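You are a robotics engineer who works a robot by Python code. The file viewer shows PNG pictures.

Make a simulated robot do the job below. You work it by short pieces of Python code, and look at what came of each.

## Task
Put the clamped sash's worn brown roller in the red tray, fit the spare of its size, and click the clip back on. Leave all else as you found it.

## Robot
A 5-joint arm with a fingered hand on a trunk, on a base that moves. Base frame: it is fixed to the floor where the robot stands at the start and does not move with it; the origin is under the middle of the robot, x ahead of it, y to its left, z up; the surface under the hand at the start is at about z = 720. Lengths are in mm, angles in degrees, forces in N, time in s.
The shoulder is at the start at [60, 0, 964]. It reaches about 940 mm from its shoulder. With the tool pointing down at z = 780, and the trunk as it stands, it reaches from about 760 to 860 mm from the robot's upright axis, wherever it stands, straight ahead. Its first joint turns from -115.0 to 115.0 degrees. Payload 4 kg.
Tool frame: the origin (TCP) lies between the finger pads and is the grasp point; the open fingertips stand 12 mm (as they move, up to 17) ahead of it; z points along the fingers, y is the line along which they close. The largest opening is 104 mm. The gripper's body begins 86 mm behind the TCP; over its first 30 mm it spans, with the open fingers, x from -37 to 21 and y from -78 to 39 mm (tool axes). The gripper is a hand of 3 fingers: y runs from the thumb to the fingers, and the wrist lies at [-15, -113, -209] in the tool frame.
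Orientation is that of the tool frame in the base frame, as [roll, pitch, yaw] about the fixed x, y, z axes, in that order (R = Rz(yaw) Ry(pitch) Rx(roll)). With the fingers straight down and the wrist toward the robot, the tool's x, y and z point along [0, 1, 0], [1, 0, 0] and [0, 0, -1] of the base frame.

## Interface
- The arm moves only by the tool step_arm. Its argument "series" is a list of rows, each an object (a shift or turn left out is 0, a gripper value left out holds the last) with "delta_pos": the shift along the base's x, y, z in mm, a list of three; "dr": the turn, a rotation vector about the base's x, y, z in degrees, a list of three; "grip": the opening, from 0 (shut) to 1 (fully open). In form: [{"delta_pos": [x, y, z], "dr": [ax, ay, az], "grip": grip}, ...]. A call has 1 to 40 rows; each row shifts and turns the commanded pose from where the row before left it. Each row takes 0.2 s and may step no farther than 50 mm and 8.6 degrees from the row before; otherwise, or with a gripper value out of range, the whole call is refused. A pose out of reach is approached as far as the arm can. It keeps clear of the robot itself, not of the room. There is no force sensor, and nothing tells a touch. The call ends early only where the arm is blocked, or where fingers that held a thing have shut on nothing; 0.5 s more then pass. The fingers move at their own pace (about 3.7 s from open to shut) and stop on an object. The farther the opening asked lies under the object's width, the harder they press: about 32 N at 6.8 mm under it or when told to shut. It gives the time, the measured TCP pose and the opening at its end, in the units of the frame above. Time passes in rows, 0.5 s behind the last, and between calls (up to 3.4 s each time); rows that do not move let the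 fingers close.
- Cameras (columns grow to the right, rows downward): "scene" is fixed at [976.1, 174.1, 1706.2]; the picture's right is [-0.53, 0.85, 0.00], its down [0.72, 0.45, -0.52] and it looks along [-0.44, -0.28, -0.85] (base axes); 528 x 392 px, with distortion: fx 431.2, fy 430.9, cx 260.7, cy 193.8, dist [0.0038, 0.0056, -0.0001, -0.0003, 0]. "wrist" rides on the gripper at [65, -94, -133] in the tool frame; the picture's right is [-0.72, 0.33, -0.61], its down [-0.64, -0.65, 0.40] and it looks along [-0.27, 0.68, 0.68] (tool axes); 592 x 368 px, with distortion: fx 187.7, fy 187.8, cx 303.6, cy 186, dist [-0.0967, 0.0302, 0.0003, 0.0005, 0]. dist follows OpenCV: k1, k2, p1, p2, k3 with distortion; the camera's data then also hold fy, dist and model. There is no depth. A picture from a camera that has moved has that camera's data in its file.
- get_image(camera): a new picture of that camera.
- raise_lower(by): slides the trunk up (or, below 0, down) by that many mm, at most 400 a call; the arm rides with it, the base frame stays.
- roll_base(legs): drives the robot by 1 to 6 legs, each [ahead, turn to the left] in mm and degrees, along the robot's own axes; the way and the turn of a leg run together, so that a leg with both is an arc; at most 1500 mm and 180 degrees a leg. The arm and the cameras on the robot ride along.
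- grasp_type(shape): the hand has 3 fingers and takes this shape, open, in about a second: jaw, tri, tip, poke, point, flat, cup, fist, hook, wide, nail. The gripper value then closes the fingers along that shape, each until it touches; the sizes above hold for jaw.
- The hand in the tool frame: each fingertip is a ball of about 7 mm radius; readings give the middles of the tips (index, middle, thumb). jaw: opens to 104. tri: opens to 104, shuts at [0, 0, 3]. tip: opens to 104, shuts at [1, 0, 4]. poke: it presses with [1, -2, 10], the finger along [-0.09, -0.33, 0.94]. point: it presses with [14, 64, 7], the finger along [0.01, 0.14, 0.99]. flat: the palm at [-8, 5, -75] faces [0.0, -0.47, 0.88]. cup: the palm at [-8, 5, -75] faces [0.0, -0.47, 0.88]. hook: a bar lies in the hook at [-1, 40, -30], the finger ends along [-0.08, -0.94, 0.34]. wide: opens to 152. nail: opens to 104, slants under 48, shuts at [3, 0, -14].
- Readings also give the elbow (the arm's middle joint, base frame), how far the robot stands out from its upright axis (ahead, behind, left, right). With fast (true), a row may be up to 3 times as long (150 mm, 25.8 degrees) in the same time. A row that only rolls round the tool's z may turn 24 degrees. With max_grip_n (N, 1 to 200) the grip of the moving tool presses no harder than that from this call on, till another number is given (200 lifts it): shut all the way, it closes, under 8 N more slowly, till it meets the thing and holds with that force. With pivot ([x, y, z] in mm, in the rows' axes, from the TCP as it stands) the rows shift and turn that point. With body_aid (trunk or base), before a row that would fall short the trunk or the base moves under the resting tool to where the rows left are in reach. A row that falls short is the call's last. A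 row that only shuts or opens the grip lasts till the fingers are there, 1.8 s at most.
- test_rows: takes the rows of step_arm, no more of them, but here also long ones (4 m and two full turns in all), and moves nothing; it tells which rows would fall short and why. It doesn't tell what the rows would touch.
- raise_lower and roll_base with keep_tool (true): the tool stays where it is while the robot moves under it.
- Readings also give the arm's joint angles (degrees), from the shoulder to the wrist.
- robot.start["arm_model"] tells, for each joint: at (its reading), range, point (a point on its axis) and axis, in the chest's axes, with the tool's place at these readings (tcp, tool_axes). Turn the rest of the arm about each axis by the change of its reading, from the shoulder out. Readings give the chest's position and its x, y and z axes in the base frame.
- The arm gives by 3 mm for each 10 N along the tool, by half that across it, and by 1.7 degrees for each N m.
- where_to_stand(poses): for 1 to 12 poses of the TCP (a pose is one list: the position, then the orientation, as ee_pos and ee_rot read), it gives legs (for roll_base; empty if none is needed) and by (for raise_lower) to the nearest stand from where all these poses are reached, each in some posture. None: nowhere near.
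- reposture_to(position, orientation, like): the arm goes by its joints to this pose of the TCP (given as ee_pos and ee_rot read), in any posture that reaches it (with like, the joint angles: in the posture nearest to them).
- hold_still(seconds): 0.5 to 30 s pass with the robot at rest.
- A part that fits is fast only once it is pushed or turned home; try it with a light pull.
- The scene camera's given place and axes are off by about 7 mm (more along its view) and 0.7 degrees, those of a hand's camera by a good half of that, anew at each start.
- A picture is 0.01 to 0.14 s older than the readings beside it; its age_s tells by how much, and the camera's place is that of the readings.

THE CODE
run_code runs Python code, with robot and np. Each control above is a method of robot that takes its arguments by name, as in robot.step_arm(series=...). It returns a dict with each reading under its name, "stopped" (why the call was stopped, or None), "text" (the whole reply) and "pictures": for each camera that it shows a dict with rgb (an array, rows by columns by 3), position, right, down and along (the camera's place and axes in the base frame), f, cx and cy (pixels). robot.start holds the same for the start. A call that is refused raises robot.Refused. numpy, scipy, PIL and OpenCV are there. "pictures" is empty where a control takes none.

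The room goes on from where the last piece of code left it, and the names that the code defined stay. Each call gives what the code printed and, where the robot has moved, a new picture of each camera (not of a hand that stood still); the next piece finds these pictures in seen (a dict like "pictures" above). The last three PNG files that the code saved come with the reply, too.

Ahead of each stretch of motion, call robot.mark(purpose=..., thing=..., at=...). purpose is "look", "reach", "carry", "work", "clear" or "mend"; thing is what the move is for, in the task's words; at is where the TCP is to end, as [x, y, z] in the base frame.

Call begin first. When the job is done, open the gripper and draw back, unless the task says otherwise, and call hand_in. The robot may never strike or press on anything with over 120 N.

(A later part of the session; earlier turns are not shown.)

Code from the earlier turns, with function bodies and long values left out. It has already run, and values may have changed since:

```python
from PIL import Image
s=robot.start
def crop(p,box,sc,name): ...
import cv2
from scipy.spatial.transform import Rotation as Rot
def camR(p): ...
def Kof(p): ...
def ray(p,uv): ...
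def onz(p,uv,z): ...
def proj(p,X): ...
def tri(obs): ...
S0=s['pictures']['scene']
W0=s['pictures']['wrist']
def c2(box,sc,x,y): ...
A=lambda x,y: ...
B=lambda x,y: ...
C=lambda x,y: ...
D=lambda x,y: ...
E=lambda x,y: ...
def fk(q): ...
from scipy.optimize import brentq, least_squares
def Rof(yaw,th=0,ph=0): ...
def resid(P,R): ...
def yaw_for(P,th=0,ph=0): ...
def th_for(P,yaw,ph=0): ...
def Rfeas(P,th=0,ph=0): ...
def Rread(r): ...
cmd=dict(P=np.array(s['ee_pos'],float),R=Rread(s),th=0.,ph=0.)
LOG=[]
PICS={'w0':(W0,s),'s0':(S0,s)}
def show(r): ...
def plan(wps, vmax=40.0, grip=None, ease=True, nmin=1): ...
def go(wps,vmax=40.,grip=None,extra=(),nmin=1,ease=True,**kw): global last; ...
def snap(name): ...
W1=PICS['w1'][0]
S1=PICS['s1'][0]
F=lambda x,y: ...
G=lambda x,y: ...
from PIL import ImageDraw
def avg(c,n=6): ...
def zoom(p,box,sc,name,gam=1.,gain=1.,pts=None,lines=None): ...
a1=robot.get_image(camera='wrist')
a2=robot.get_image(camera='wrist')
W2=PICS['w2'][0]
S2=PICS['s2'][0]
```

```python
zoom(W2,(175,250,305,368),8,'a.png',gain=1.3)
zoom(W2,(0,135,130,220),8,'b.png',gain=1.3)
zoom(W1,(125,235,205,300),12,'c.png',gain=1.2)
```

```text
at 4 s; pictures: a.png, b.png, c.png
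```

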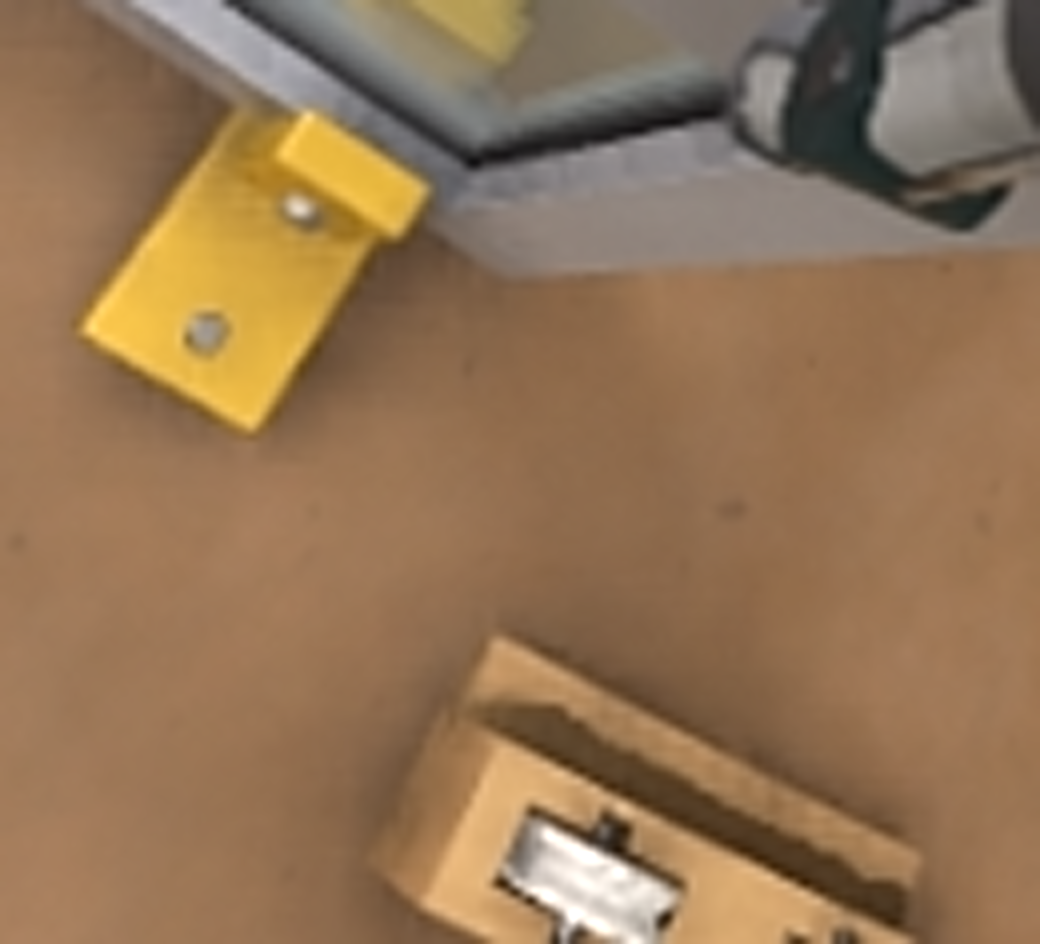

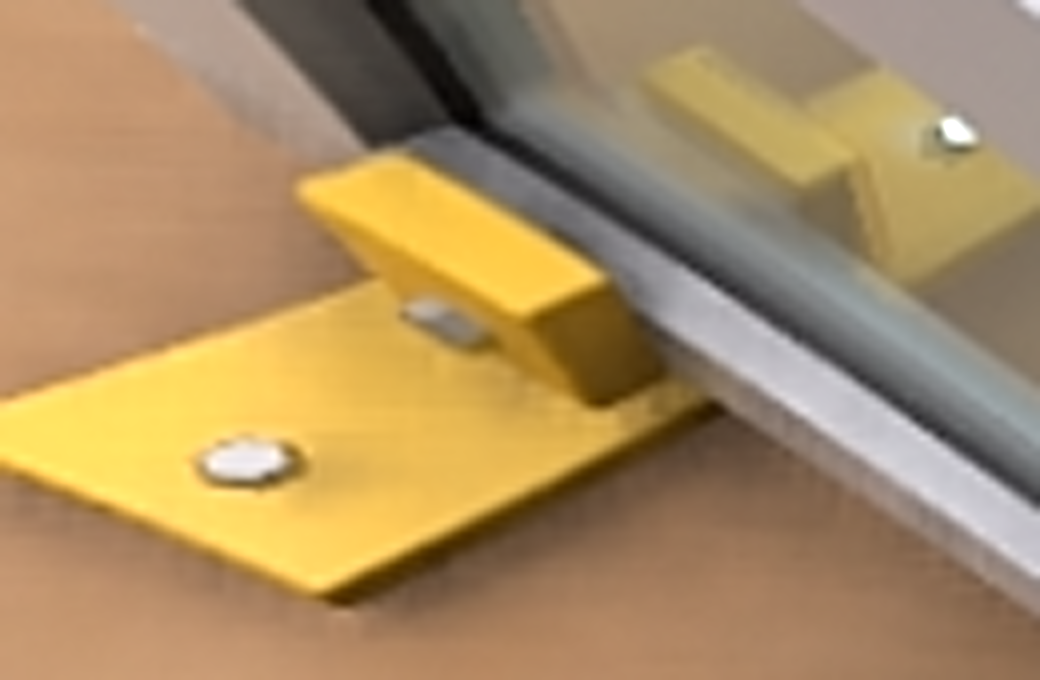

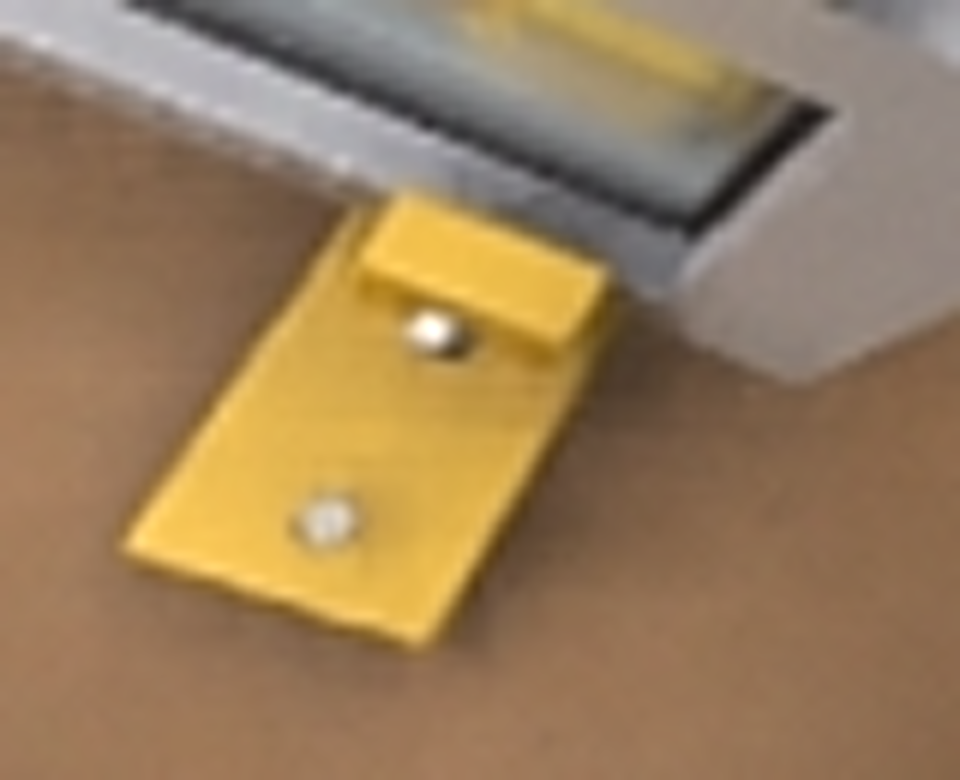

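```python
zoom(S2,(220,220,290,290),14,'a.png',gain=1.3)
zoom(S2,(322,290,430,370),10,'b.png',gain=1.3)
def tips(r): return np.array(r['ee_pos'])+np.array(r['fingertips'])@Rread(r).T
zoom(S0,(70,10,180,80),9,'c.png',gain=1.3,pts=proj(S0,tips(s)))
```

```text
at 4 s; pictures: a.png, b.png, c.png
```

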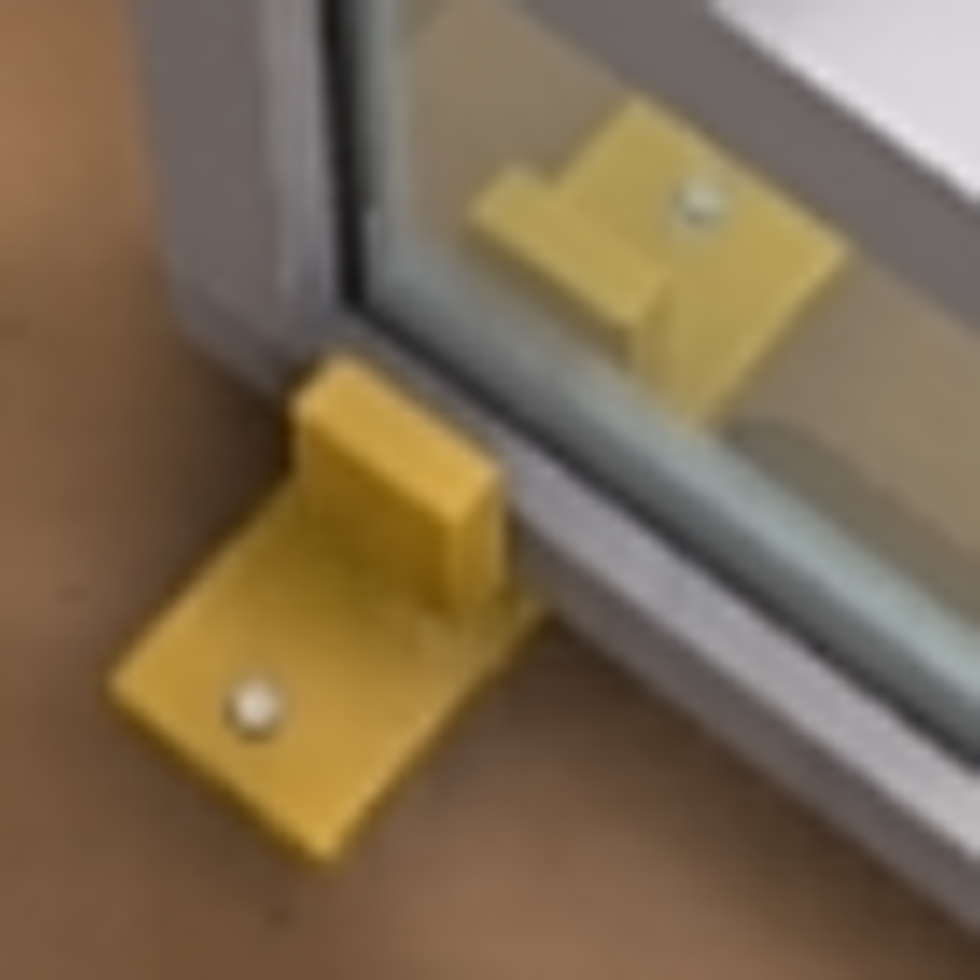

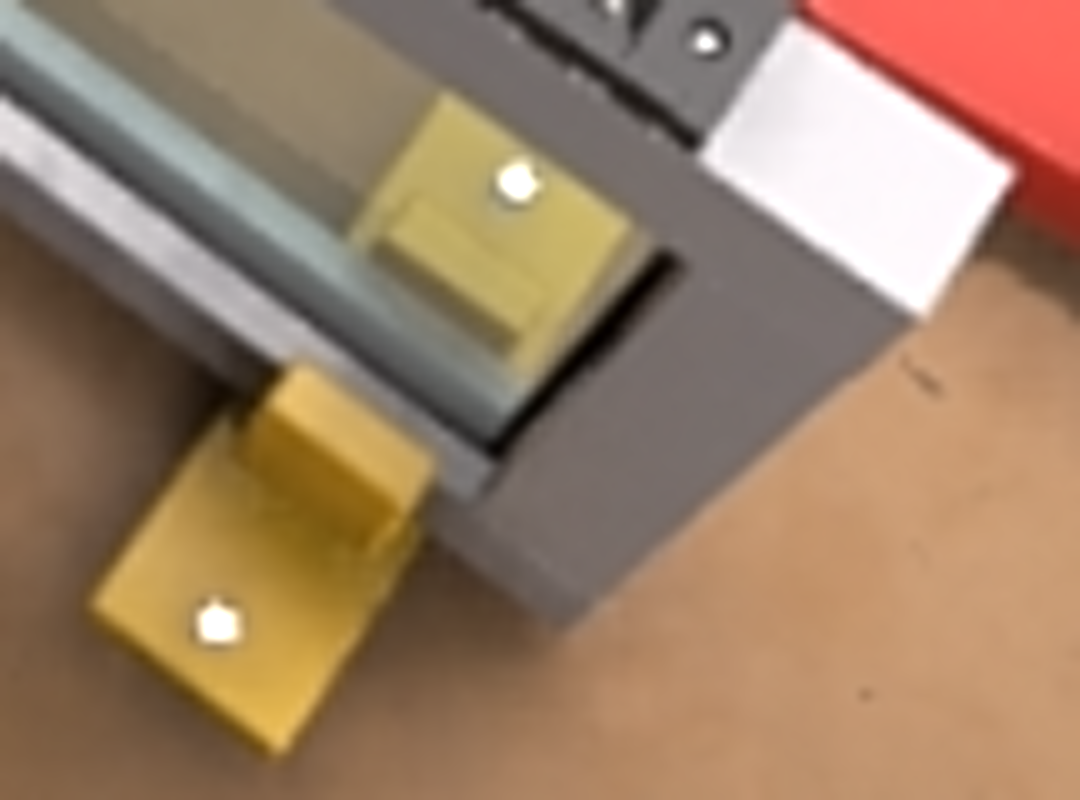

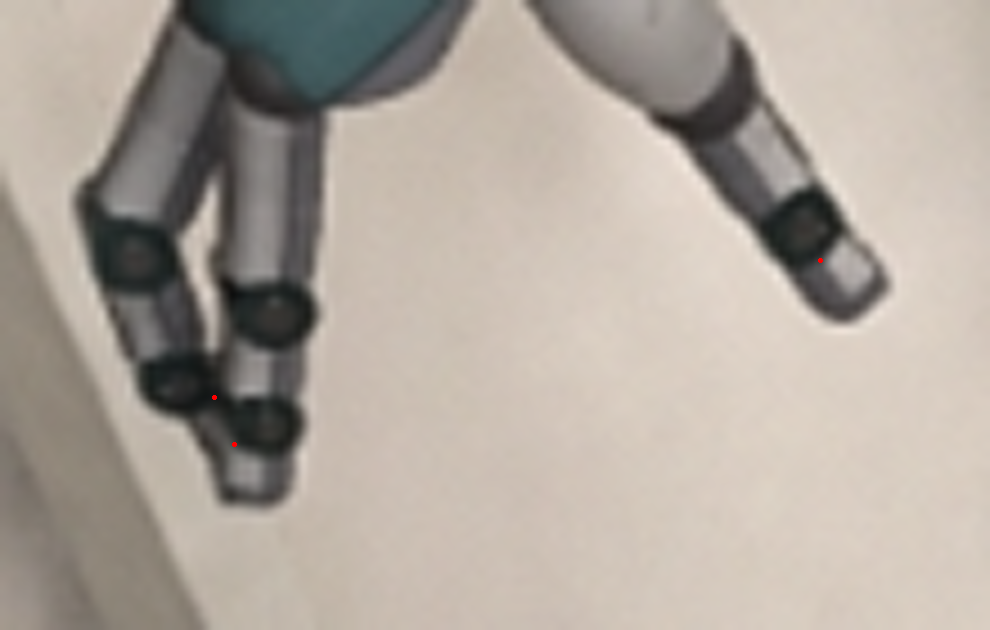

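```python
def Z(box,sc): return lambda x,y:c2(box,sc,x,y)
H=Z((230,175),10);I_=Z((0,0),8);J=Z((350,258),16);K2=Z((175,250),8);L2=Z((0,135),8);M1=Z((125,235),12);N_=Z((220,220),14);O_=Z((322,290),10);P2=Z((190,170),7)
OBS={
'sft':[('s0',A(277,380)),('w0',D(328,149)),('w1',F(894,452))],
'snt':[('s0',A(358,300)),('w0',D(152,358)),('w1',F(812,628)),('w2',P2(886,766))],
'snb':[('w0',D(592,476)),('w1',M1(797,388)),('w2',K2(512,282))],
'c3':[('s0',A(727,541)),('w1',F(57,255)),('w2',H(90,437))],
'c4':[('s0',A(648,620)),('w1',F(214,80)),('w2',H(264,221))],
'c1':[('s0',A(408,457)),('w1',F(673,318)),('w2',H(740,613))],
'c2':[('s0',A(488,373)),('w1',F(575,482))],
'h1':[('s0',A(475,435)),('w1',F(571,379)),('w2',H(632,679))],
'h2':[('s0',A(658,561)),('w1',F(201,194)),('w2',H(248,376))],
'w_np':[('s0',A(645,515)),('w1',F(237,266)),('w2',H(290,482))],
'w_fp':[('w1',F(302,189)),('w2',H(357,383))],
'w_fm':[('s0',A(490,478)),('w1',F(535,311)),('w2',H(592,572))],
'w_nm':[('s0',A(528,435)),('w1',F(484,392)),('w2',H(543,682))],
'd_n':[('s0',J(238,100)),('w2',I_(365,553))],
'd_f':[('s0',J(82,318)),('w2',I_(790,520))],
'd_h':[('s0',J(231,258)),('w2',I_(486,458))],
'f1a':[('s0',N_(850,248)),('w1',M1(120,548)),('w2',K2(78,331))],
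'f1b':[('s0',N_(634,92)),('w1',M1(424,648)),('w2',K2(252,434)),('w0',D(192,752))],
'f1bolt':[('s0',N_(700,201)),('w1',M1(327,520)),('w2',K2(207,332)),('w0',D(18,720))],
'j1a':[('s0',N_(470,212)),('w1',M1(610,268)),('w2',K2(431,187))],
'j1b':[('s0',N_(628,328)),('w1',M1(403,189)),('w2',K2(308,110))],
'j1c':[('s0',N_(517,163)),('w1',M1(562,343)),('w2',K2(398,240)),('w0',D(215,535))],
'f1c':[('s0',N_(105,683)),('w0',D(598,167))],
'f1bolt2':[('s0',N_(255,705)),('w0',D(447,193)),('w2',H(50,655))],
'f2bolt':[('s0',O_(517,181)),('w2',L2(247,461))],
'f2bolt2':[('s0',O_(218,622)),('w2',L2(955,131))],
'f2a':[('s0',O_(445,90)),('w2',L2(318,595))],
'j2a':[('s0',O_(385,237)),('w2',L2(610,277))],
'r_fm':[('s0',A(130,208)),('w0',C(845,207)),('w1',G(816,360))],
'r_nm':[('s0',A(195,143)),('w0',C(822,322)),('w1',G(768,531))],
'r_fp':[('w0',C(215,265)),('w1',G(190,195)),('w2',K2(502,738))],
'r_np':[('w0',C(118,437)),('w1',G(100,385)),('w2',K2(422,906))],
'rb_fp':[('w0',C(273,177)),('w1',G(207,86)),('w2',K2(497,633))],
'rb_fm':[('s0',A(108,290)),('w0',C(841,146)),('w1',G(783,256)),('w2',K2(922,857))],
}
TIP=[('s0',0,Z((70,10),9)(257,470),.6),('s0',2,Z((70,10),9)(843,284),.6),('s1',0,Z((160,90),8)(251,568),.6),('s1',2,Z((160,90),8)(655,273),.6),('s2',2,Z((210,140),8)(515,292),.6),('w2',0,H(716,168),.5),('w2',1,H(833,266),.5),('w2',2,K2(790,105),1.2)]
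def corr(name,x,pe=None):
    p,r=PICS[name] if isinstance(name,str) else name
    q=dict(p);R=camR(p);pos=np.array(p['position'],float)
    d=x[0:6] if p['f']>300 else x[6:12]
    pos=pos+R@d[:3];R=R@Rot.from_rotvec(np.radians(d[3:])).as_matrix()
    if p['f']<300 and pe is not None:
        dR=Rot.from_rotvec(np.radians(pe[3:])).as_matrix();T=np.array(r['ee_pos'])
        pos=T+pe[:3]+dR@(pos-T);R=dR@R
    q.update(position=pos,right=R[:,0],down=R[:,1],along=R[:,2]);return q
SAMEZ=[('c1','c2','c3','c4','h1','h2','w_np','w_fp','w_fm','w_nm','d_n','d_f','d_h'),('sft','snt'),('f1a','f1b','f1c','f2a'),('f1bolt','f1bolt2','f2bolt','f2bolt2'),('j1a','j1b','j1c','j2a'),('r_fm','r_nm','r_fp','r_np'),('rb_fp','rb_fm')]
def BA(verbose=True):
    global CAL,PE,PT,CAM
    names=list(OBS);poses=sorted({n[1:] for o in OBS.values() for n,_ in o if n[0]=='w'}|{t[0][1:] for t in TIP})
    X0=np.array([tri([(PICS[n][0],uv) for n,uv in OBS[k]])[0] for k in names])
    cams=sorted({n for o in OBS.values() for n,_ in o}|{t[0] for t in TIP})
    idx={c:([i for i,k in enumerate(names) for n,uv in OBS[k] if n==c],np.array([uv for k in names for n,uv in OBS[k] if n==c])) for c in cams}
    def un(x): return {p:x[12+6*i:18+6*i] for i,p in enumerate(poses)},x[12+6*len(poses):].reshape(-1,3)
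    def f(x):
        pe,X=un(x);C_={c:corr(c,x,pe.get(c[1:])) for c in cams};res=[]
        for c in cams:
            if len(idx[c][0]): res.append((proj(C_[c],X[idx[c][0]])-idx[c][1]).ravel()/.35)
        for c,i,uv,sg in TIP:
            r=PICS[c][1];res.append((proj(C_[c],tips(r)[i]+pe[c[1:]][:3])[0]-uv)/sg)
        res.append(x[:12]/np.array([4,4,7,.45,.45,.45,2.5,2.5,3.5,.27,.27,.27]))
        for p in poses: res.append(pe[p]/np.array([.5,.5,.5,.15,.15,.15]))
        for g in SAMEZ:
            z=np.array([X[names.index(k),2] for k in g]);res.append((z-z.mean())/.3)
        return np.concatenate(res)
    o=least_squares(f,np.r_[np.zeros(12+6*len(poses)),X0.ravel()],loss='soft_l1',f_scale=2,x_scale='jac')
    sd=np.sqrt(np.diag(np.linalg.inv(o.jac.T@o.jac)))
    CAL=o.x[:12];PE,X=un(o.x);PT=dict(zip(names,X));CAM={c:corr(c,CAL,PE.get(c[1:])) for c in PICS}
    print('rms',np.sqrt(np.mean(o.fun**2)),'cal',np.round(CAL,2).tolist(),'sd',np.round(sd[:12],2).tolist())
    for p in poses: print(p,np.round(PE[p],2).tolist())
    if verbose:
        for k,e in zip(names,un(sd)[1]): print(k,PT[k],e,[np.round(proj(CAM[n],PT[k])[0]-uv,1).tolist() for n,uv in OBS[k]])
BA()
```

```text
rms 0.6496981249735716 cal [-2.1, -0.88, -6.59, 0.08, -0.02, 0.02, 4.91, 0.66, -2.34, -0.11, -0.0, -0.19] sd [2.23, 2.21, 2.46, 0.16, 0.15, 0.14, 0.62, 0.7, 0.85, 0.17, 0.15, 0.13]
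0 [0.05, 0.32, -0.14, 0.11, 0.05, 0.09]
1 [0.09, 0.13, 0.55, -0.06, 0.02, -0.02]
2 [-0.16, -0.45, -0.41, -0.01, -0.04, -0.04]
sft [ 628.3 -131.2  991.7] [0.7 0.7 1.1] [[-0.3, 0.1], [-0.0, 0.2], [-0.1, -0.0]]
snt [ 596.4 -127.5  991.6] [0.7 0.7 1.1] [[0.1, -0.4], [-0.1, -0.2], [0.3, -0.2], [-0.4, 0.2]]
snb [ 595.1 -126.9  739.6] [1.2 1.  2.7] [[-0.1, 0.0], [0.8, 0.1], [-0.4, -0.1]]
c3 [611.2 -11.1 999.4] [0.8 0.7 1. ] [[0.2, -0.6], [-0.5, -0.3], [0.9, 0.0]]
c4 [ 642.1  -15.3 1000. ] [0.8 0.7 1. ] [[-0.2, 0.5], [0.1, 0.0], [-0.3, 0.2]]
c1 [633.3 -88.3 999.9] [0.7 0.7 1. ] [[-0.2, -0.0], [0.2, 0.4], [-0.3, -0.3]]
c2 [604.  -84.2 999.9] [0.7 0.7 1. ] [[-0.2, 0.5], [-0.1, 0.2]]
h1 [618.8 -77.6 999.7] [0.7 0.7 1. ] [[0.2, -0.2], [-0.1, -0.0], [0.2, -0.1]]
h2 [625.7 -21.9 999.7] [0.7 0.7 1. ] [[0.0, -0.1], [-0.0, -0.0], [0.1, -0.0]]
w_np [617.6 -30.8 999.9] [0.7 0.7 1. ] [[-0.1, 0.3], [0.0, 0.1], [-0.1, 0.0]]
w_fp [631.7 -32.8 999.9] [0.8 0.7 1. ] [[0.2, 0.0], [-0.2, 0.0]]
w_fm [627.3 -68.4 999.7] [0.7 0.7 1. ] [[-0.1, -0.2], [-0.2, -0.5], [0.1, 0.3]]
w_nm [612.7 -67.  999.8] [0.7 0.7 1. ] [[-0.2, -0.0], [-0.2, -0.2], [0.1, 0.2]]
d_n [633.8 173.6 999.9] [1.1 1.2 1. ] [[0.0, 0.1], [-0.0, 0.1]]
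d_f [665.5 170.1 999.8] [1.1 1.2 1. ] [[0.2, 0.0], [0.0, 0.0]]
d_h [650.4 180.7 999.7] [1.1 1.2 1. ] [[0.1, -0.2], [0.1, -0.1]]
f1a [548.5 -36.  731.2] [1.2 1.  2.2] [[0.4, -0.3], [0.1, -0.1], [0.1, -0.1]]
f1b [542.1 -84.4 731.3] [1.2 1.  2.2] [[0.8, -0.2], [-0.1, -0.1], [-0.1, -0.1], [0.2, 0.0]]
f1bolt [557.7 -62.3 736.3] [1.2 1.  2.1] [[0.3, -0.0], [0.2, 0.0], [0.0, 0.1], [-0.1, -0.2]]
j1a [600.8 -84.6 781. ] [1.1 1.  1.9] [[-0.2, 0.2], [0.0, 0.2], [-0.1, -0.1]]
j1b [604.5 -50.  780.9] [1.1 1.  1.9] [[-0.0, 0.1], [-0.1, 0.1], [0.1, -0.0]]
j1c [587.8 -82.9 780.9] [1.1 0.9 1.9] [[-0.1, -0.1], [0.2, 0.3], [-0.0, -0.3], [-0.1, 0.0]]
f1c [ 689.7 -102.9  731.3] [1.4 1.1 2.2] [[-0.0, 0.2], [0.1, 0.2]]
f1bolt2 [679.7 -77.4 736.3] [1.3 1.1 2.1] [[0.3, -0.1], [-0.1, 0.4], [1.0, -0.6]]
f2bolt [594.5 235.3 736.4] [1.5 1.7 2.1] [[-0.4, 0.4], [-0.1, 0.2]]
f2bolt2 [716.6 220.7 736.4] [1.7 1.6 2.1] [[0.1, 0.2], [0.0, 0.2]]
f2a [579.4 213.3 731.2] [1.5 1.6 2.2] [[0.3, -0.2], [0.1, -0.1]]
j2a [637.6 212.9 780.9] [1.4 1.5 1.9] [[-0.4, -0.0], [-0.1, -0.1]]
r_fm [ 484.6 -309.5  762.2] [1.3 1.3 2.1] [[-0.1, -0.2], [-0.1, 0.1], [-0.0, -0.1]]
r_nm [ 452.1 -306.   762.3] [1.3 1.3 2.1] [[-0.2, 0.2], [-0.1, 0.1], [0.0, 0.0]]
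r_fp [ 503.  -162.7  762.2] [1.1 1.  2.1] [[-0.1, 0.1], [0.0, -0.1], [0.2, 0.1]]
r_np [ 471.2 -158.1  762.3] [1.2 1.  2.1] [[0.1, -0.3], [-0.2, -0.0], [-0.2, 0.3]]
rb_fp [ 520.7 -164.3  732.5] [1.2 1.  2.3] [[-0.0, -0.1], [-0.2, 0.0], [0.1, 0.1]]
rb_fm [ 501.9 -310.3  732.5] [1.3 1.4 2.3] [[-0.1, 0.1], [-0.0, -0.0], [0.0, 0.1], [-0.0, 0.0]]
at 4 s; pictures: none, as the robot has not moved
```

```python
def take(n,k=6):
    PICS['w'+n]=avg('wrist',k);PICS['s'+n]=avg('scene',k)
    CAM['w'+n]=corr('w'+n,CAL);CAM['s'+n]=corr('s'+n,CAL);return CAM['w'+n],CAM['s'+n]
YAW=83.0;U=np.array([np.cos(np.radians(YAW)),np.sin(np.radians(YAW)),0]);V=np.array([U[1],-U[0],0]);ZZ=np.array([0,0,1.])
CC=(PT['h1']+PT['h2'])/2
def rect(c,a,b,u=None,v=None):
    u=U if u is None else u;v=V if v is None else v
    P=[c+sa*a/2*u+sb*b/2*v for sa,sb in((1,1),(1,-1),(-1,-1),(-1,1),(1,1))]
    return np.concatenate([np.linspace(P[i],P[i+1],8) for i in range(4)])
robot.mark(purpose='reach',thing='clip over the worn roller',at=[622.4,-48.8,1000.5])
r=go([(622.4,-48.8,1000.5)],vmax=14,grip=0.45)
w,sc=take('3')
zoom(w,(225,175,335,275),9,'a.png',gam=.8,gain=1.5,pts=proj(w,tips(r)),lines=[proj(w,rect(CC,74,32))])
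zoom(sc,(230,175,295,230),15,'b.png',gam=.8,gain=1.5,pts=proj(sc,tips(r)),lines=[proj(sc,rect(CC,74,32))])
print((tips(r)-CC)@np.array([U,V,ZZ]).T)
```

```text
{'stopped': None, 'time': 5.4, 'ee_pos': [624.2, -49.4, 998.5], 'ee_rot': [-179.9, 0.2, 83.7], 'gripper_width': 46.4, 'fingertips': [[6.3, 30.4, 4.2], [-11.0, 30.1, 3.0], [0.0, -30.8, 2.9]], 'joint angles': [6.5, 11.6, 0.0, 97.3, 0.0, 34.2, -0.1], 'chest position': [0.9, -0.3, 964.2]}
cmd [ 622.4  -48.8 1000.5] [180.    0.   83.5] rows 5
[[  7.3  32.2  -5.5]
 [-10.   32.1  -4.2]
 [  0.2 -28.9  -4.1]]
at 5 s; pictures: scene, wrist, a.png, b.png
```

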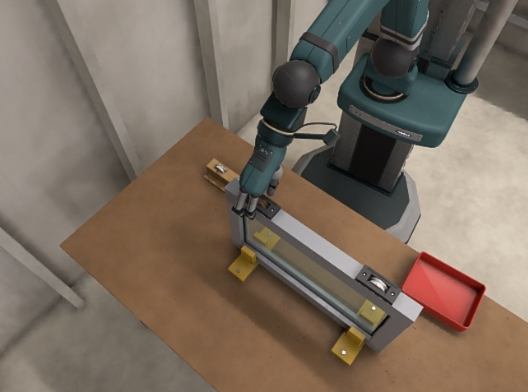

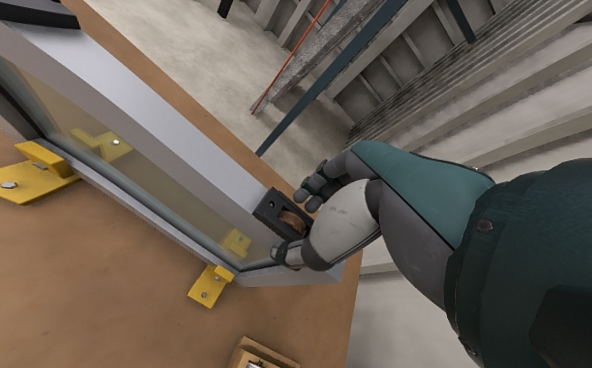

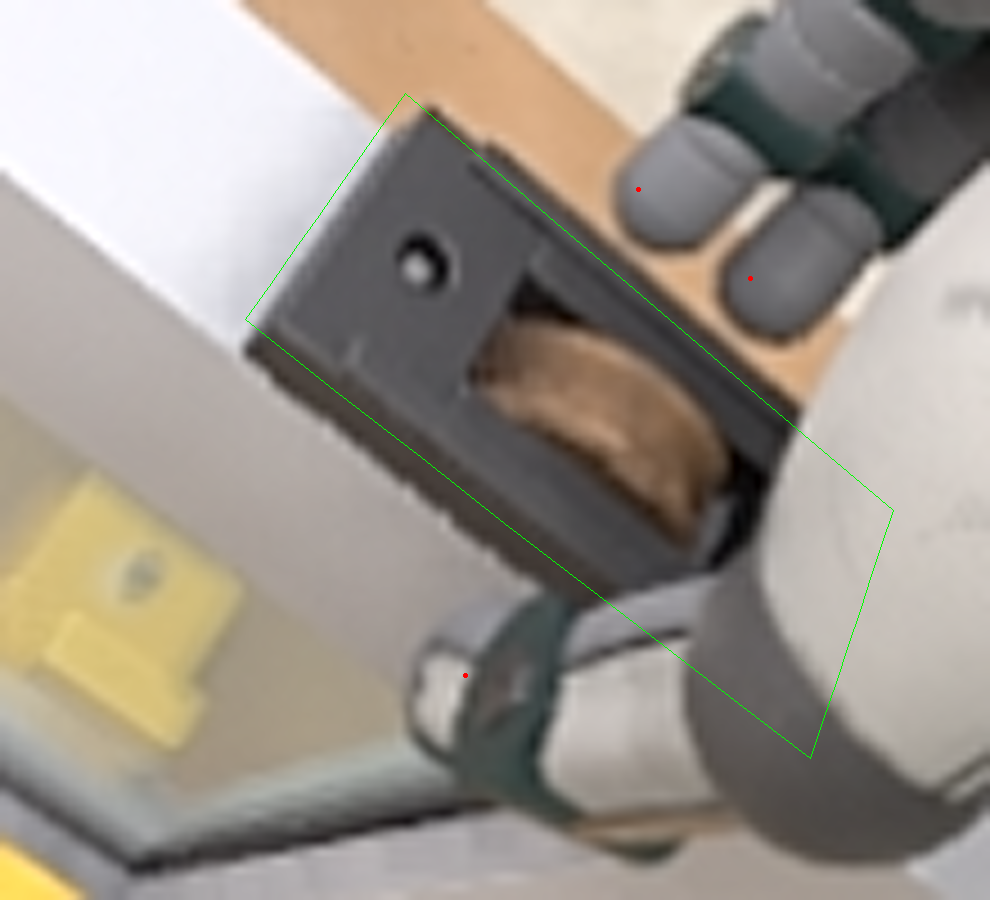

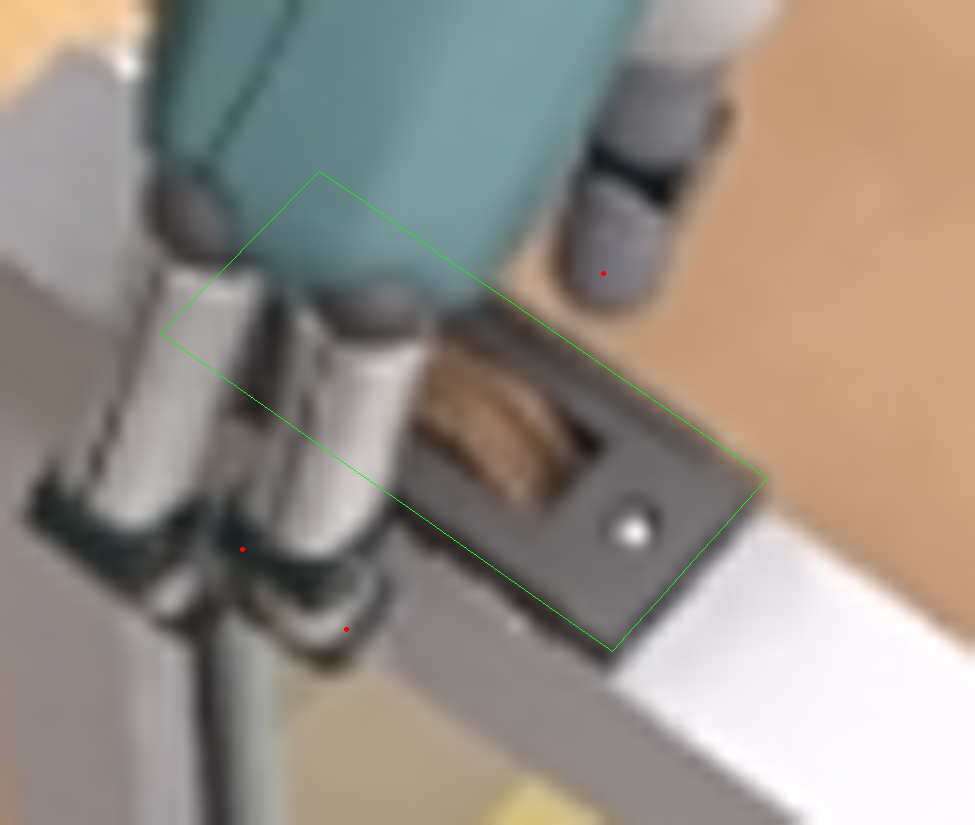

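```python
for n in '0123':
    p,r_=PICS['w'+n];R=Rread(r_)
    print(n,R.T@(p['position']-np.array(r_['ee_pos'])),np.round(Rot.from_matrix(R.T@camR(p)).as_rotvec(degrees=True),2).tolist(), r_['ee_pos'], fk(r_['joint angles'])[0]+[0,0,964])
print(seen['wrist']['position'],PICS['w3'][0]['position'])
g=robot.get_image(camera='wrist');print(g['text'],g['pictures']['wrist']['position'])
print(robot.test_rows(series=[dict(delta_pos=[0,0,0])])['text'])
print(tips(r))
```

```text
0 [  66.3  -94.2 -134. ] [-39.06, 47.89, 134.34] [581.5, -342.3, 1203.2] [ 581.7 -341.6 1203.2]
1 [  64.6  -95.3 -134.5] [-38.83, 47.91, 134.5] [611.7, -149.1, 1108.9] [ 610.4 -149.3 1109.7]
2 [  65.3  -94.8 -133.8] [-38.64, 47.95, 134.53] [618.7, -49.5, 1039.6] [ 618.4  -49.5 1039.7]
3 [  63.4  -94.4 -134.7] [-38.88, 48.0, 134.56] [624.2, -49.4, 998.5] [ 623.6  -49.1 1000.1]
[ 537.6   24.4 1133.1] [ 537.6   24.4 1133.1]
taken [ 537.6   24.4 1133.1]
every row is in reach
fingertips at the last pose, as now bent (base frame): [[653.0, -45.0, 996.0], [651.0, -62.0, 997.0], [592.0, -44.0, 997.0]]
[[655.1 -46.5 994.2]
 [652.9 -63.6 995.5]
 [593.6 -46.  995.7]]
at 5 s; pictures: scene, wrist
```

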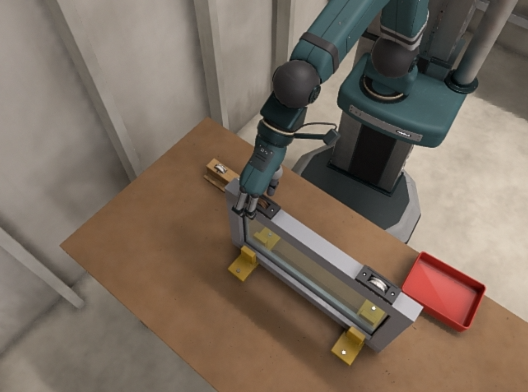

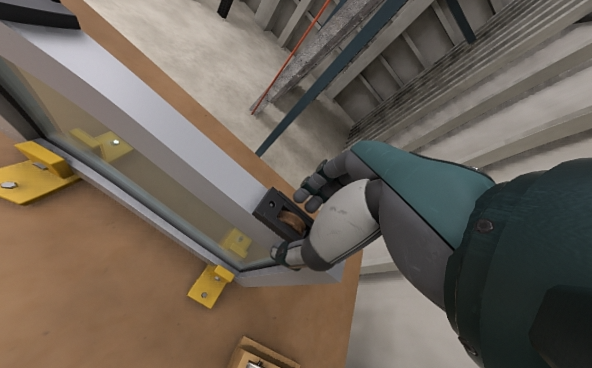

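```python
MR=Rot.from_matrix([Rread(PICS['w'+n][1]).T@camR(PICS['w'+n][0]) for n in '0123']).mean().as_matrix();MP=np.array([65,-94.3,-133.4])
CMD={'0':None,'1':LOG[0][0],'2':LOG[1][0],'3':LOG[2][0]}
eul=lambda R:np.round(Rot.from_matrix(R).as_euler('xyz',degrees=True),2).tolist()
def sources(n):
    p,r_=PICS['w'+n];Rc=camR(p)@MR.T;P_,R_=fk(r_['joint angles'])
    u,_,vt=np.linalg.svd(R_);R_=u@vt
    out=[(np.array(r_['ee_pos']),Rread(r_)),(p['position']-Rc@MP,Rc),(P_+[0,0,r_['chest position'][2]-.2],R_)]
    if CMD.get(n): out.append((CMD[n]['P'],CMD[n]['R']))
    return out
for n in '0123':
    print(n)
    for P_,R_ in sources(n): print('  ',P_,eul(R_))
zoom(w,(175,250,305,368),8,'a.png',gain=1.3)
zoom(w,(0,125,130,210),8,'b.png',gain=1.3)
zoom(w,(0,0,120,60),8,'c.png',gam=.7,gain=1.5)
```

```text
0
   [ 581.5 -342.3 1203.2] [180.0, 0.0, 55.6]
   [ 582.1 -341.7 1204.1] [179.98, 0.19, 55.64]
   [ 581.7 -341.6 1203.2] [180.0, 0.06, 55.48]
1
   [ 611.7 -149.1 1108.9] [-179.9, -0.1, 73.3]
   [ 610.6 -149.1 1110. ] [-179.87, -0.11, 73.29]
   [ 610.4 -149.3 1109.8] [-179.8, -0.06, 73.22]
   [ 610. -150. 1110.] [180.0, 0.0, 73.23]
2
   [ 618.7  -49.5 1039.6] [-179.9, 0.3, 83.7]
   [ 618.2  -48.7 1039.7] [-179.85, 0.15, 83.75]
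   [ 618.4  -49.5 1039.8] [-179.9, 0.12, 83.56]
   [ 619.  -49. 1040.] [180.0, 0.0, 83.45]
3
   [624.2 -49.4 998.5] [-179.9, 0.2, 83.7]
   [623.9 -51.  999.8] [-179.95, 0.16, 83.62]
   [ 623.6  -49.1 1000.1] [-179.9, 0.06, 83.58]
   [ 622.4  -48.8 1000.5] [180.0, 0.0, 83.51]
at 5 s; pictures: a.png, b.png, c.png
```

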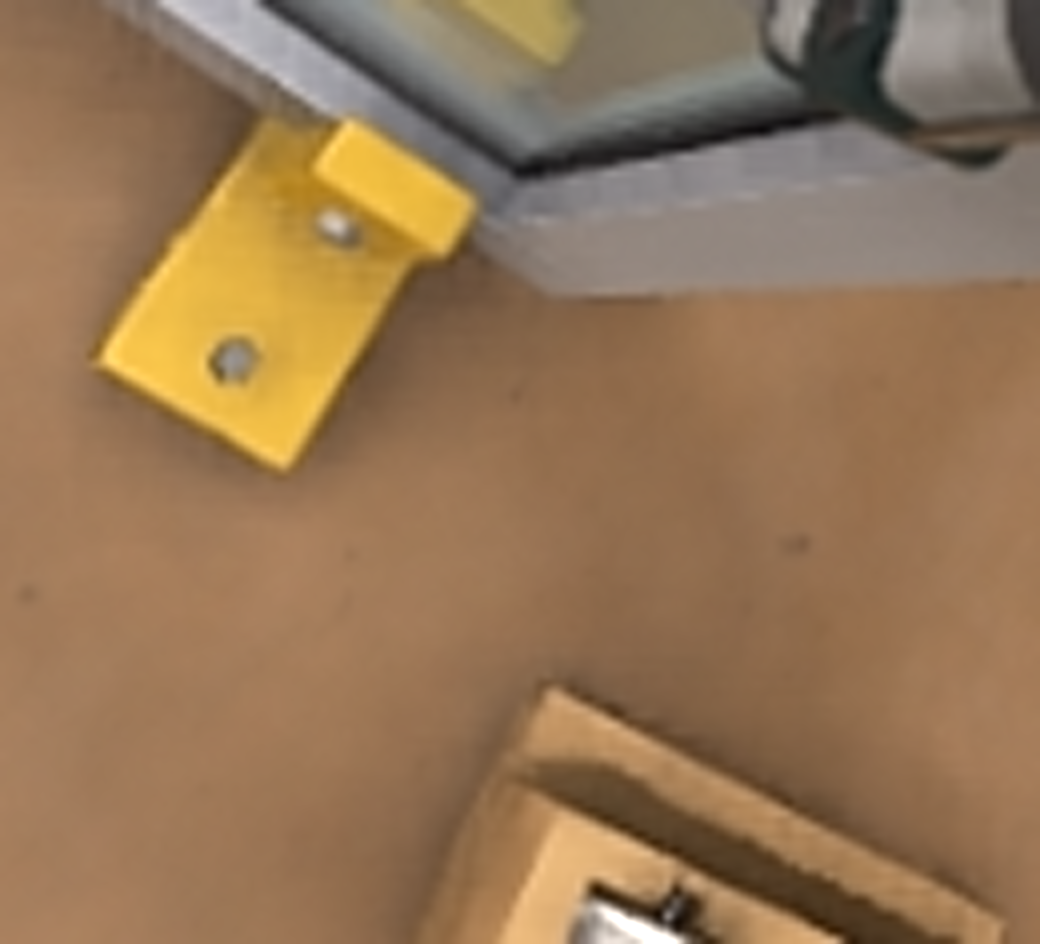

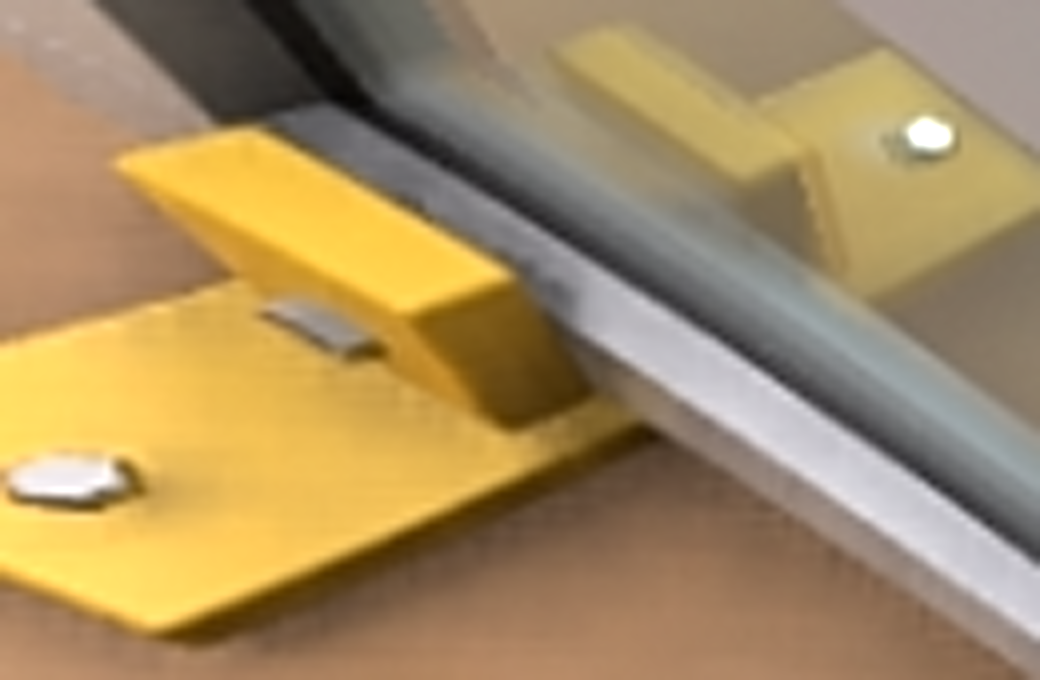

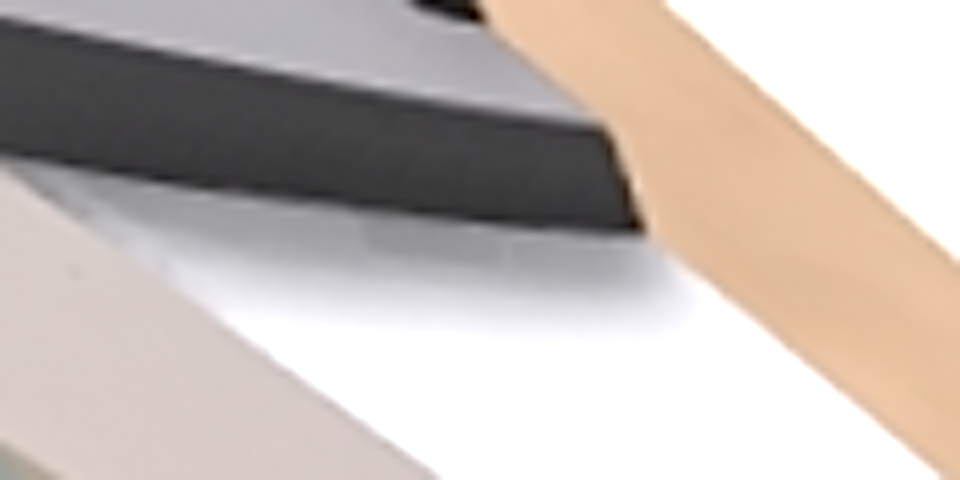

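```python
RAW={}
def fuse(n):
    if n in RAW: PICS['w'+n]=RAW[n]
    RAW[n]=PICS['w'+n]
    so=sources(n)[:3];wt=np.array([.15,.15,.7])
    P_=sum(a*p for a,(p,_) in zip(wt,so));R_=Rot.from_matrix([R for _,R in so]).mean(weights=wt).as_matrix()
    p,r_=PICS['w'+n];p=dict(p);r_=dict(r_);r_['ee_pos']=P_.tolist();r_['ee_rot']=Rot.from_matrix(R_).as_euler('xyz',degrees=True).tolist()
    Rc=R_@MR;p.update(position=P_+R_@MP,right=Rc[:,0],down=Rc[:,1],along=Rc[:,2])
    PICS['w'+n]=(p,r_);PICS['s'+n]=(PICS['s'+n][0],r_);return r_
for n in '0123': fuse(n)
def take(n,k=6):
    global now
    PICS['w'+n]=avg('wrist',k);PICS['s'+n]=avg('scene',k);CMD[n]=dict(cmd);now=fuse(n)
    print('fused',np.array(now['ee_pos']),np.round(now['ee_rot'],2).tolist())
    CAM['w'+n]=corr('w'+n,CAL);CAM['s'+n]=corr('s'+n,CAL);return CAM['w'+n],CAM['s'+n]
Q3=Z((225,175),9);L3=Z((0,125),8)
def add(n,**kw):
    for k,uv in kw.items(): OBS[k]=[o for o in OBS.get(k,[]) if o[0]!=n]+[(n,uv)]
add('w3',c4=Q3(431,103),c3=Q3(262,330),h2=Q3(424,262),w_np=Q3(466,380),w_fp=Q3(526,272),f1a=K2(96,364),f1b=K2(287,471),f1bolt=K2(233,360),j1a=K2(478,204),j1b=K2(349,119),j1c=K2(446,259),snb=K2(547,297),rb_fp=K2(553,686),rb_fm=K2(1004,919),r_fp=K2(562,805),f2bolt=L3(68,477),f2bolt2=L3(928,134),f2a=L3(152,634),j2a=L3(514,275),d_f=I_(607,127),d_fb=I_(648,234))
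add('w2',d_fb=I_(805,587));SAMEZ[1]=('sft','snt','d_fb')
TIP+=[('w3',0,Q3(667,197),.5),('w3',1,Q3(772,288),.5),('s3',2,Z((230,175),15)(607,262),.5)]
BA()
CC=(PT['h1']+PT['h2'])/2;print(CC)
UVZ=np.array([U,V,ZZ])
print((tips(PICS['w3'][1])+PE['3'][:3]-CC)@UVZ.T)
for c,i,uv,sg in TIP: print(c,i,proj(CAM[c],tips(PICS[c][1])[i]+PE[c[1:]][:3])[0]-uv)
```

```text
rms 0.6652974490465736 cal [-2.34, -1.24, -5.51, 0.06, 0.01, 0.06, 4.3, 0.61, -2.47, -0.05, -0.03, -0.24] sd [2.16, 2.14, 2.08, 0.15, 0.15, 0.13, 0.54, 0.63, 0.73, 0.17, 0.14, 0.12]
0 [-0.03, 0.38, -0.09, 0.03, 0.07, 0.1]
1 [0.31, -0.06, 0.37, -0.05, -0.01, -0.05]
2 [-0.19, -0.38, -0.35, 0.02, -0.02, -0.01]
3 [-0.1, 0.09, 0.04, 0.02, 0.01, 0.02]
sft [ 628.1 -130.8  991.9] [0.6 0.6 0.9] [[-0.3, 0.2], [-0.1, 0.1], [0.0, 0.0]]
snt [ 596.3 -127.1  991.8] [0.6 0.6 0.9] [[0.1, -0.3], [-0.1, -0.2], [0.4, -0.1], [-0.4, 0.2]]
snb [ 595.5 -125.7  736.1] [1.  0.9 2.3] [[-0.0, 0.1], [0.3, -0.0], [-1.3, -0.4], [0.5, 0.3]]
c3 [610.9 -10.8 999.5] [0.6 0.6 0.8] [[0.4, -0.6], [-0.8, -0.1], [0.5, 0.2], [0.5, -0.3]]
c4 [ 642.1  -15.2 1000.4] [0.6 0.5 0.8] [[-0.2, 0.5], [0.2, -0.1], [-0.2, 0.1], [-0.2, 0.2]]
c1 [ 633.2  -88.  1000.2] [0.6 0.6 0.8] [[-0.1, -0.0], [0.2, 0.4], [-0.3, -0.3]]
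c2 [ 603.9  -83.8 1000.2] [0.6 0.6 0.8] [[-0.1, 0.6], [-0.0, 0.3]]
h1 [ 618.7  -77.3 1000. ] [0.6 0.6 0.8] [[0.2, -0.1], [-0.0, 0.0], [0.2, -0.1]]
h2 [ 625.7  -21.8 1000.1] [0.6 0.5 0.8] [[0.0, -0.1], [0.0, -0.2], [0.1, -0.1], [-0.2, 0.2]]
w_np [ 617.4  -30.7 1000.2] [0.6 0.5 0.8] [[-0.1, 0.3], [0.1, 0.2], [-0.1, 0.1], [0.0, -0.2]]
w_fp [ 631.7  -32.5 1000.2] [0.6 0.5 0.8] [[0.1, -0.1], [-0.3, -0.1], [0.1, 0.2]]
w_fm [ 627.2  -68.1 1000. ] [0.6 0.6 0.8] [[-0.0, -0.2], [-0.1, -0.4], [0.1, 0.3]]
w_nm [ 612.6  -66.7 1000.1] [0.6 0.6 0.8] [[-0.1, 0.0], [-0.2, -0.2], [0.1, 0.2]]
d_n [ 634.   173.4 1000.2] [0.9 0.9 0.8] [[-0.0, 0.1], [-0.0, 0.1]]
d_f [ 665.5  169.8 1000.1] [1.  0.9 0.8] [[0.1, -0.0], [0.0, 0.1], [0.0, -0.0]]
d_h [ 650.5  180.4 1000. ] [1.  0.9 0.8] [[0.1, -0.2], [0.0, -0.1]]
f1a [548.4 -36.  732.5] [1.  0.8 1.8] [[0.3, -0.5], [0.1, 0.1], [0.2, 0.1], [-0.1, -0.4]]
f1b [542.3 -84.  732.6] [1.  0.8 1.8] [[0.7, -0.2], [-0.0, -0.2], [0.1, -0.1], [0.3, 0.1], [-0.4, -0.0]]
f1bolt [557.9 -61.9 737.4] [1.  0.8 1.7] [[0.3, -0.0], [0.1, -0.0], [0.1, 0.1], [-0.1, -0.1], [0.2, 0.1]]
j1a [600.6 -84.2 781.7] [0.9 0.8 1.5] [[-0.2, 0.1], [-0.0, 0.4], [-0.2, 0.1], [0.1, -0.3]]
j1b [604.5 -49.8 781.7] [0.9 0.8 1.5] [[-0.1, 0.0], [-0.1, 0.1], [0.2, 0.1], [-0.2, -0.2]]
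j1c [587.8 -82.6 781.7] [0.9 0.8 1.5] [[-0.1, -0.1], [0.2, 0.3], [0.0, -0.3], [-0.0, 0.1], [-0.1, -0.2]]
f1c [ 689.6 -102.5  732.6] [1.2 1.  1.8] [[-0.0, 0.2], [0.1, 0.2]]
f1bolt2 [679.6 -77.  737.3] [1.1 0.9 1.7] [[0.3, -0.1], [-0.1, 0.4], [1.0, -0.6]]
f2bolt [595.  235.1 737.5] [1.2 1.3 1.7] [[-0.4, 0.5], [-0.0, -0.0], [-0.1, 0.2]]
f2bolt2 [717.2 220.3 737.5] [1.4 1.3 1.7] [[-0.1, 0.4], [0.3, 0.1], [-0.4, 0.3]]
f2a [579.4 213.  732.5] [1.2 1.3 1.8] [[0.3, -0.4], [-0.3, 0.1], [0.3, -0.2]]
j2a [637.8 212.5 781.7] [1.2 1.2 1.5] [[-0.5, -0.0], [-0.0, 0.0], [-0.1, -0.1]]
r_fm [ 484.9 -308.4  763. ] [1.2 1.2 1.7] [[-0.1, -0.1], [-0.0, 0.1], [-0.0, -0.1]]
r_nm [ 452.5 -304.9  763.1] [1.2 1.2 1.7] [[-0.2, 0.3], [-0.0, 0.2], [0.0, 0.1]]
r_fp [ 503.4 -162.   763. ] [1.  0.9 1.7] [[-0.2, 0.0], [-0.0, -0.2], [0.2, -0.0], [0.1, 0.2]]
r_np [ 471.6 -157.4  763.1] [1.  0.9 1.7] [[0.1, -0.3], [-0.3, -0.0], [-0.2, 0.2]]
rb_fp [ 521.1 -163.6  733.7] [1.  0.9 1.8] [[-0.0, -0.1], [-0.2, -0.0], [0.2, 0.1], [-0.1, 0.1]]
rb_fm [ 502.3 -309.   733.7] [1.2 1.3 1.8] [[-0.1, 0.2], [-0.0, -0.1], [0.0, 0.0], [0.0, -0.0], [-0.0, 0.2]]
d_fb [665.3 169.5 991.9] [1.1 1.  0.9] [[-0.1, 0.1], [0.1, -0.1]]
[ 622.2  -49.5 1000.1]
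[[  7.   31.7  -4.5]
 [-10.3  31.6  -3.2]
 [  0.  -29.4  -3. ]]
s0 0 [ 0.3 -0.2]
s0 2 [-0.3  0.1]
s1 0 [ 0.8 -0.4]
s1 2 [-0.2  0.1]
s2 2 [-0.2 -0.7]
w2 0 [0.4 0.2]
w2 1 [-0.3  0.1]
w2 2 [ 3.4 -1.9]
w3 0 [-0.6 -0.1]
w3 1 [ 0.1 -0.2]
s3 2 [-0.1  0.3]
at 5 s; pictures: none, as the robot has not moved
```

```python
robot.mark(purpose='reach',thing='clip over the worn roller',at=[621.6,-48.7,1001.2])
r=go([(621.6,-48.7,1001.2)],grip=0.36,extra=[dict(grip=0.0),dict()])
w,sc=take('4')
zoom(w,(225,175,335,275),9,'a.png',gam=.8,gain=1.5,pts=proj(w,tips(now)),lines=[proj(w,rect(CC,74,32))])
print((tips(now)-CC)@UVZ.T)
```

```text
{'stopped': None, 'time': 7.1, 'ee_pos': [621.7, -47.3, 1001.1], 'ee_rot': [-179.9, 0.1, 83.7], 'gripper_width': 24.8, 'fingertips': [[5.5, 19.8, 3.6], [-12.2, 20.7, 4.4], [-0.4, -20.0, 1.6]], 'joint angles': [6.4, 11.3, 0.0, 97.5, 0.0, 34.3, -0.1], 'chest position': [1.1, -0.3, 964.2]}
cmd [ 621.6  -48.7 1001.2] [180.    0.   83.5] rows 1
fused [ 622.2  -47.8 1001.1] [-179.9, 0.07, 83.71]
[[  7.4  19.5  -2.6]
 [-10.2  20.6  -3.4]
 [  1.1 -20.2  -0.5]]
at 7 s; pictures: scene, wrist, a.png
```

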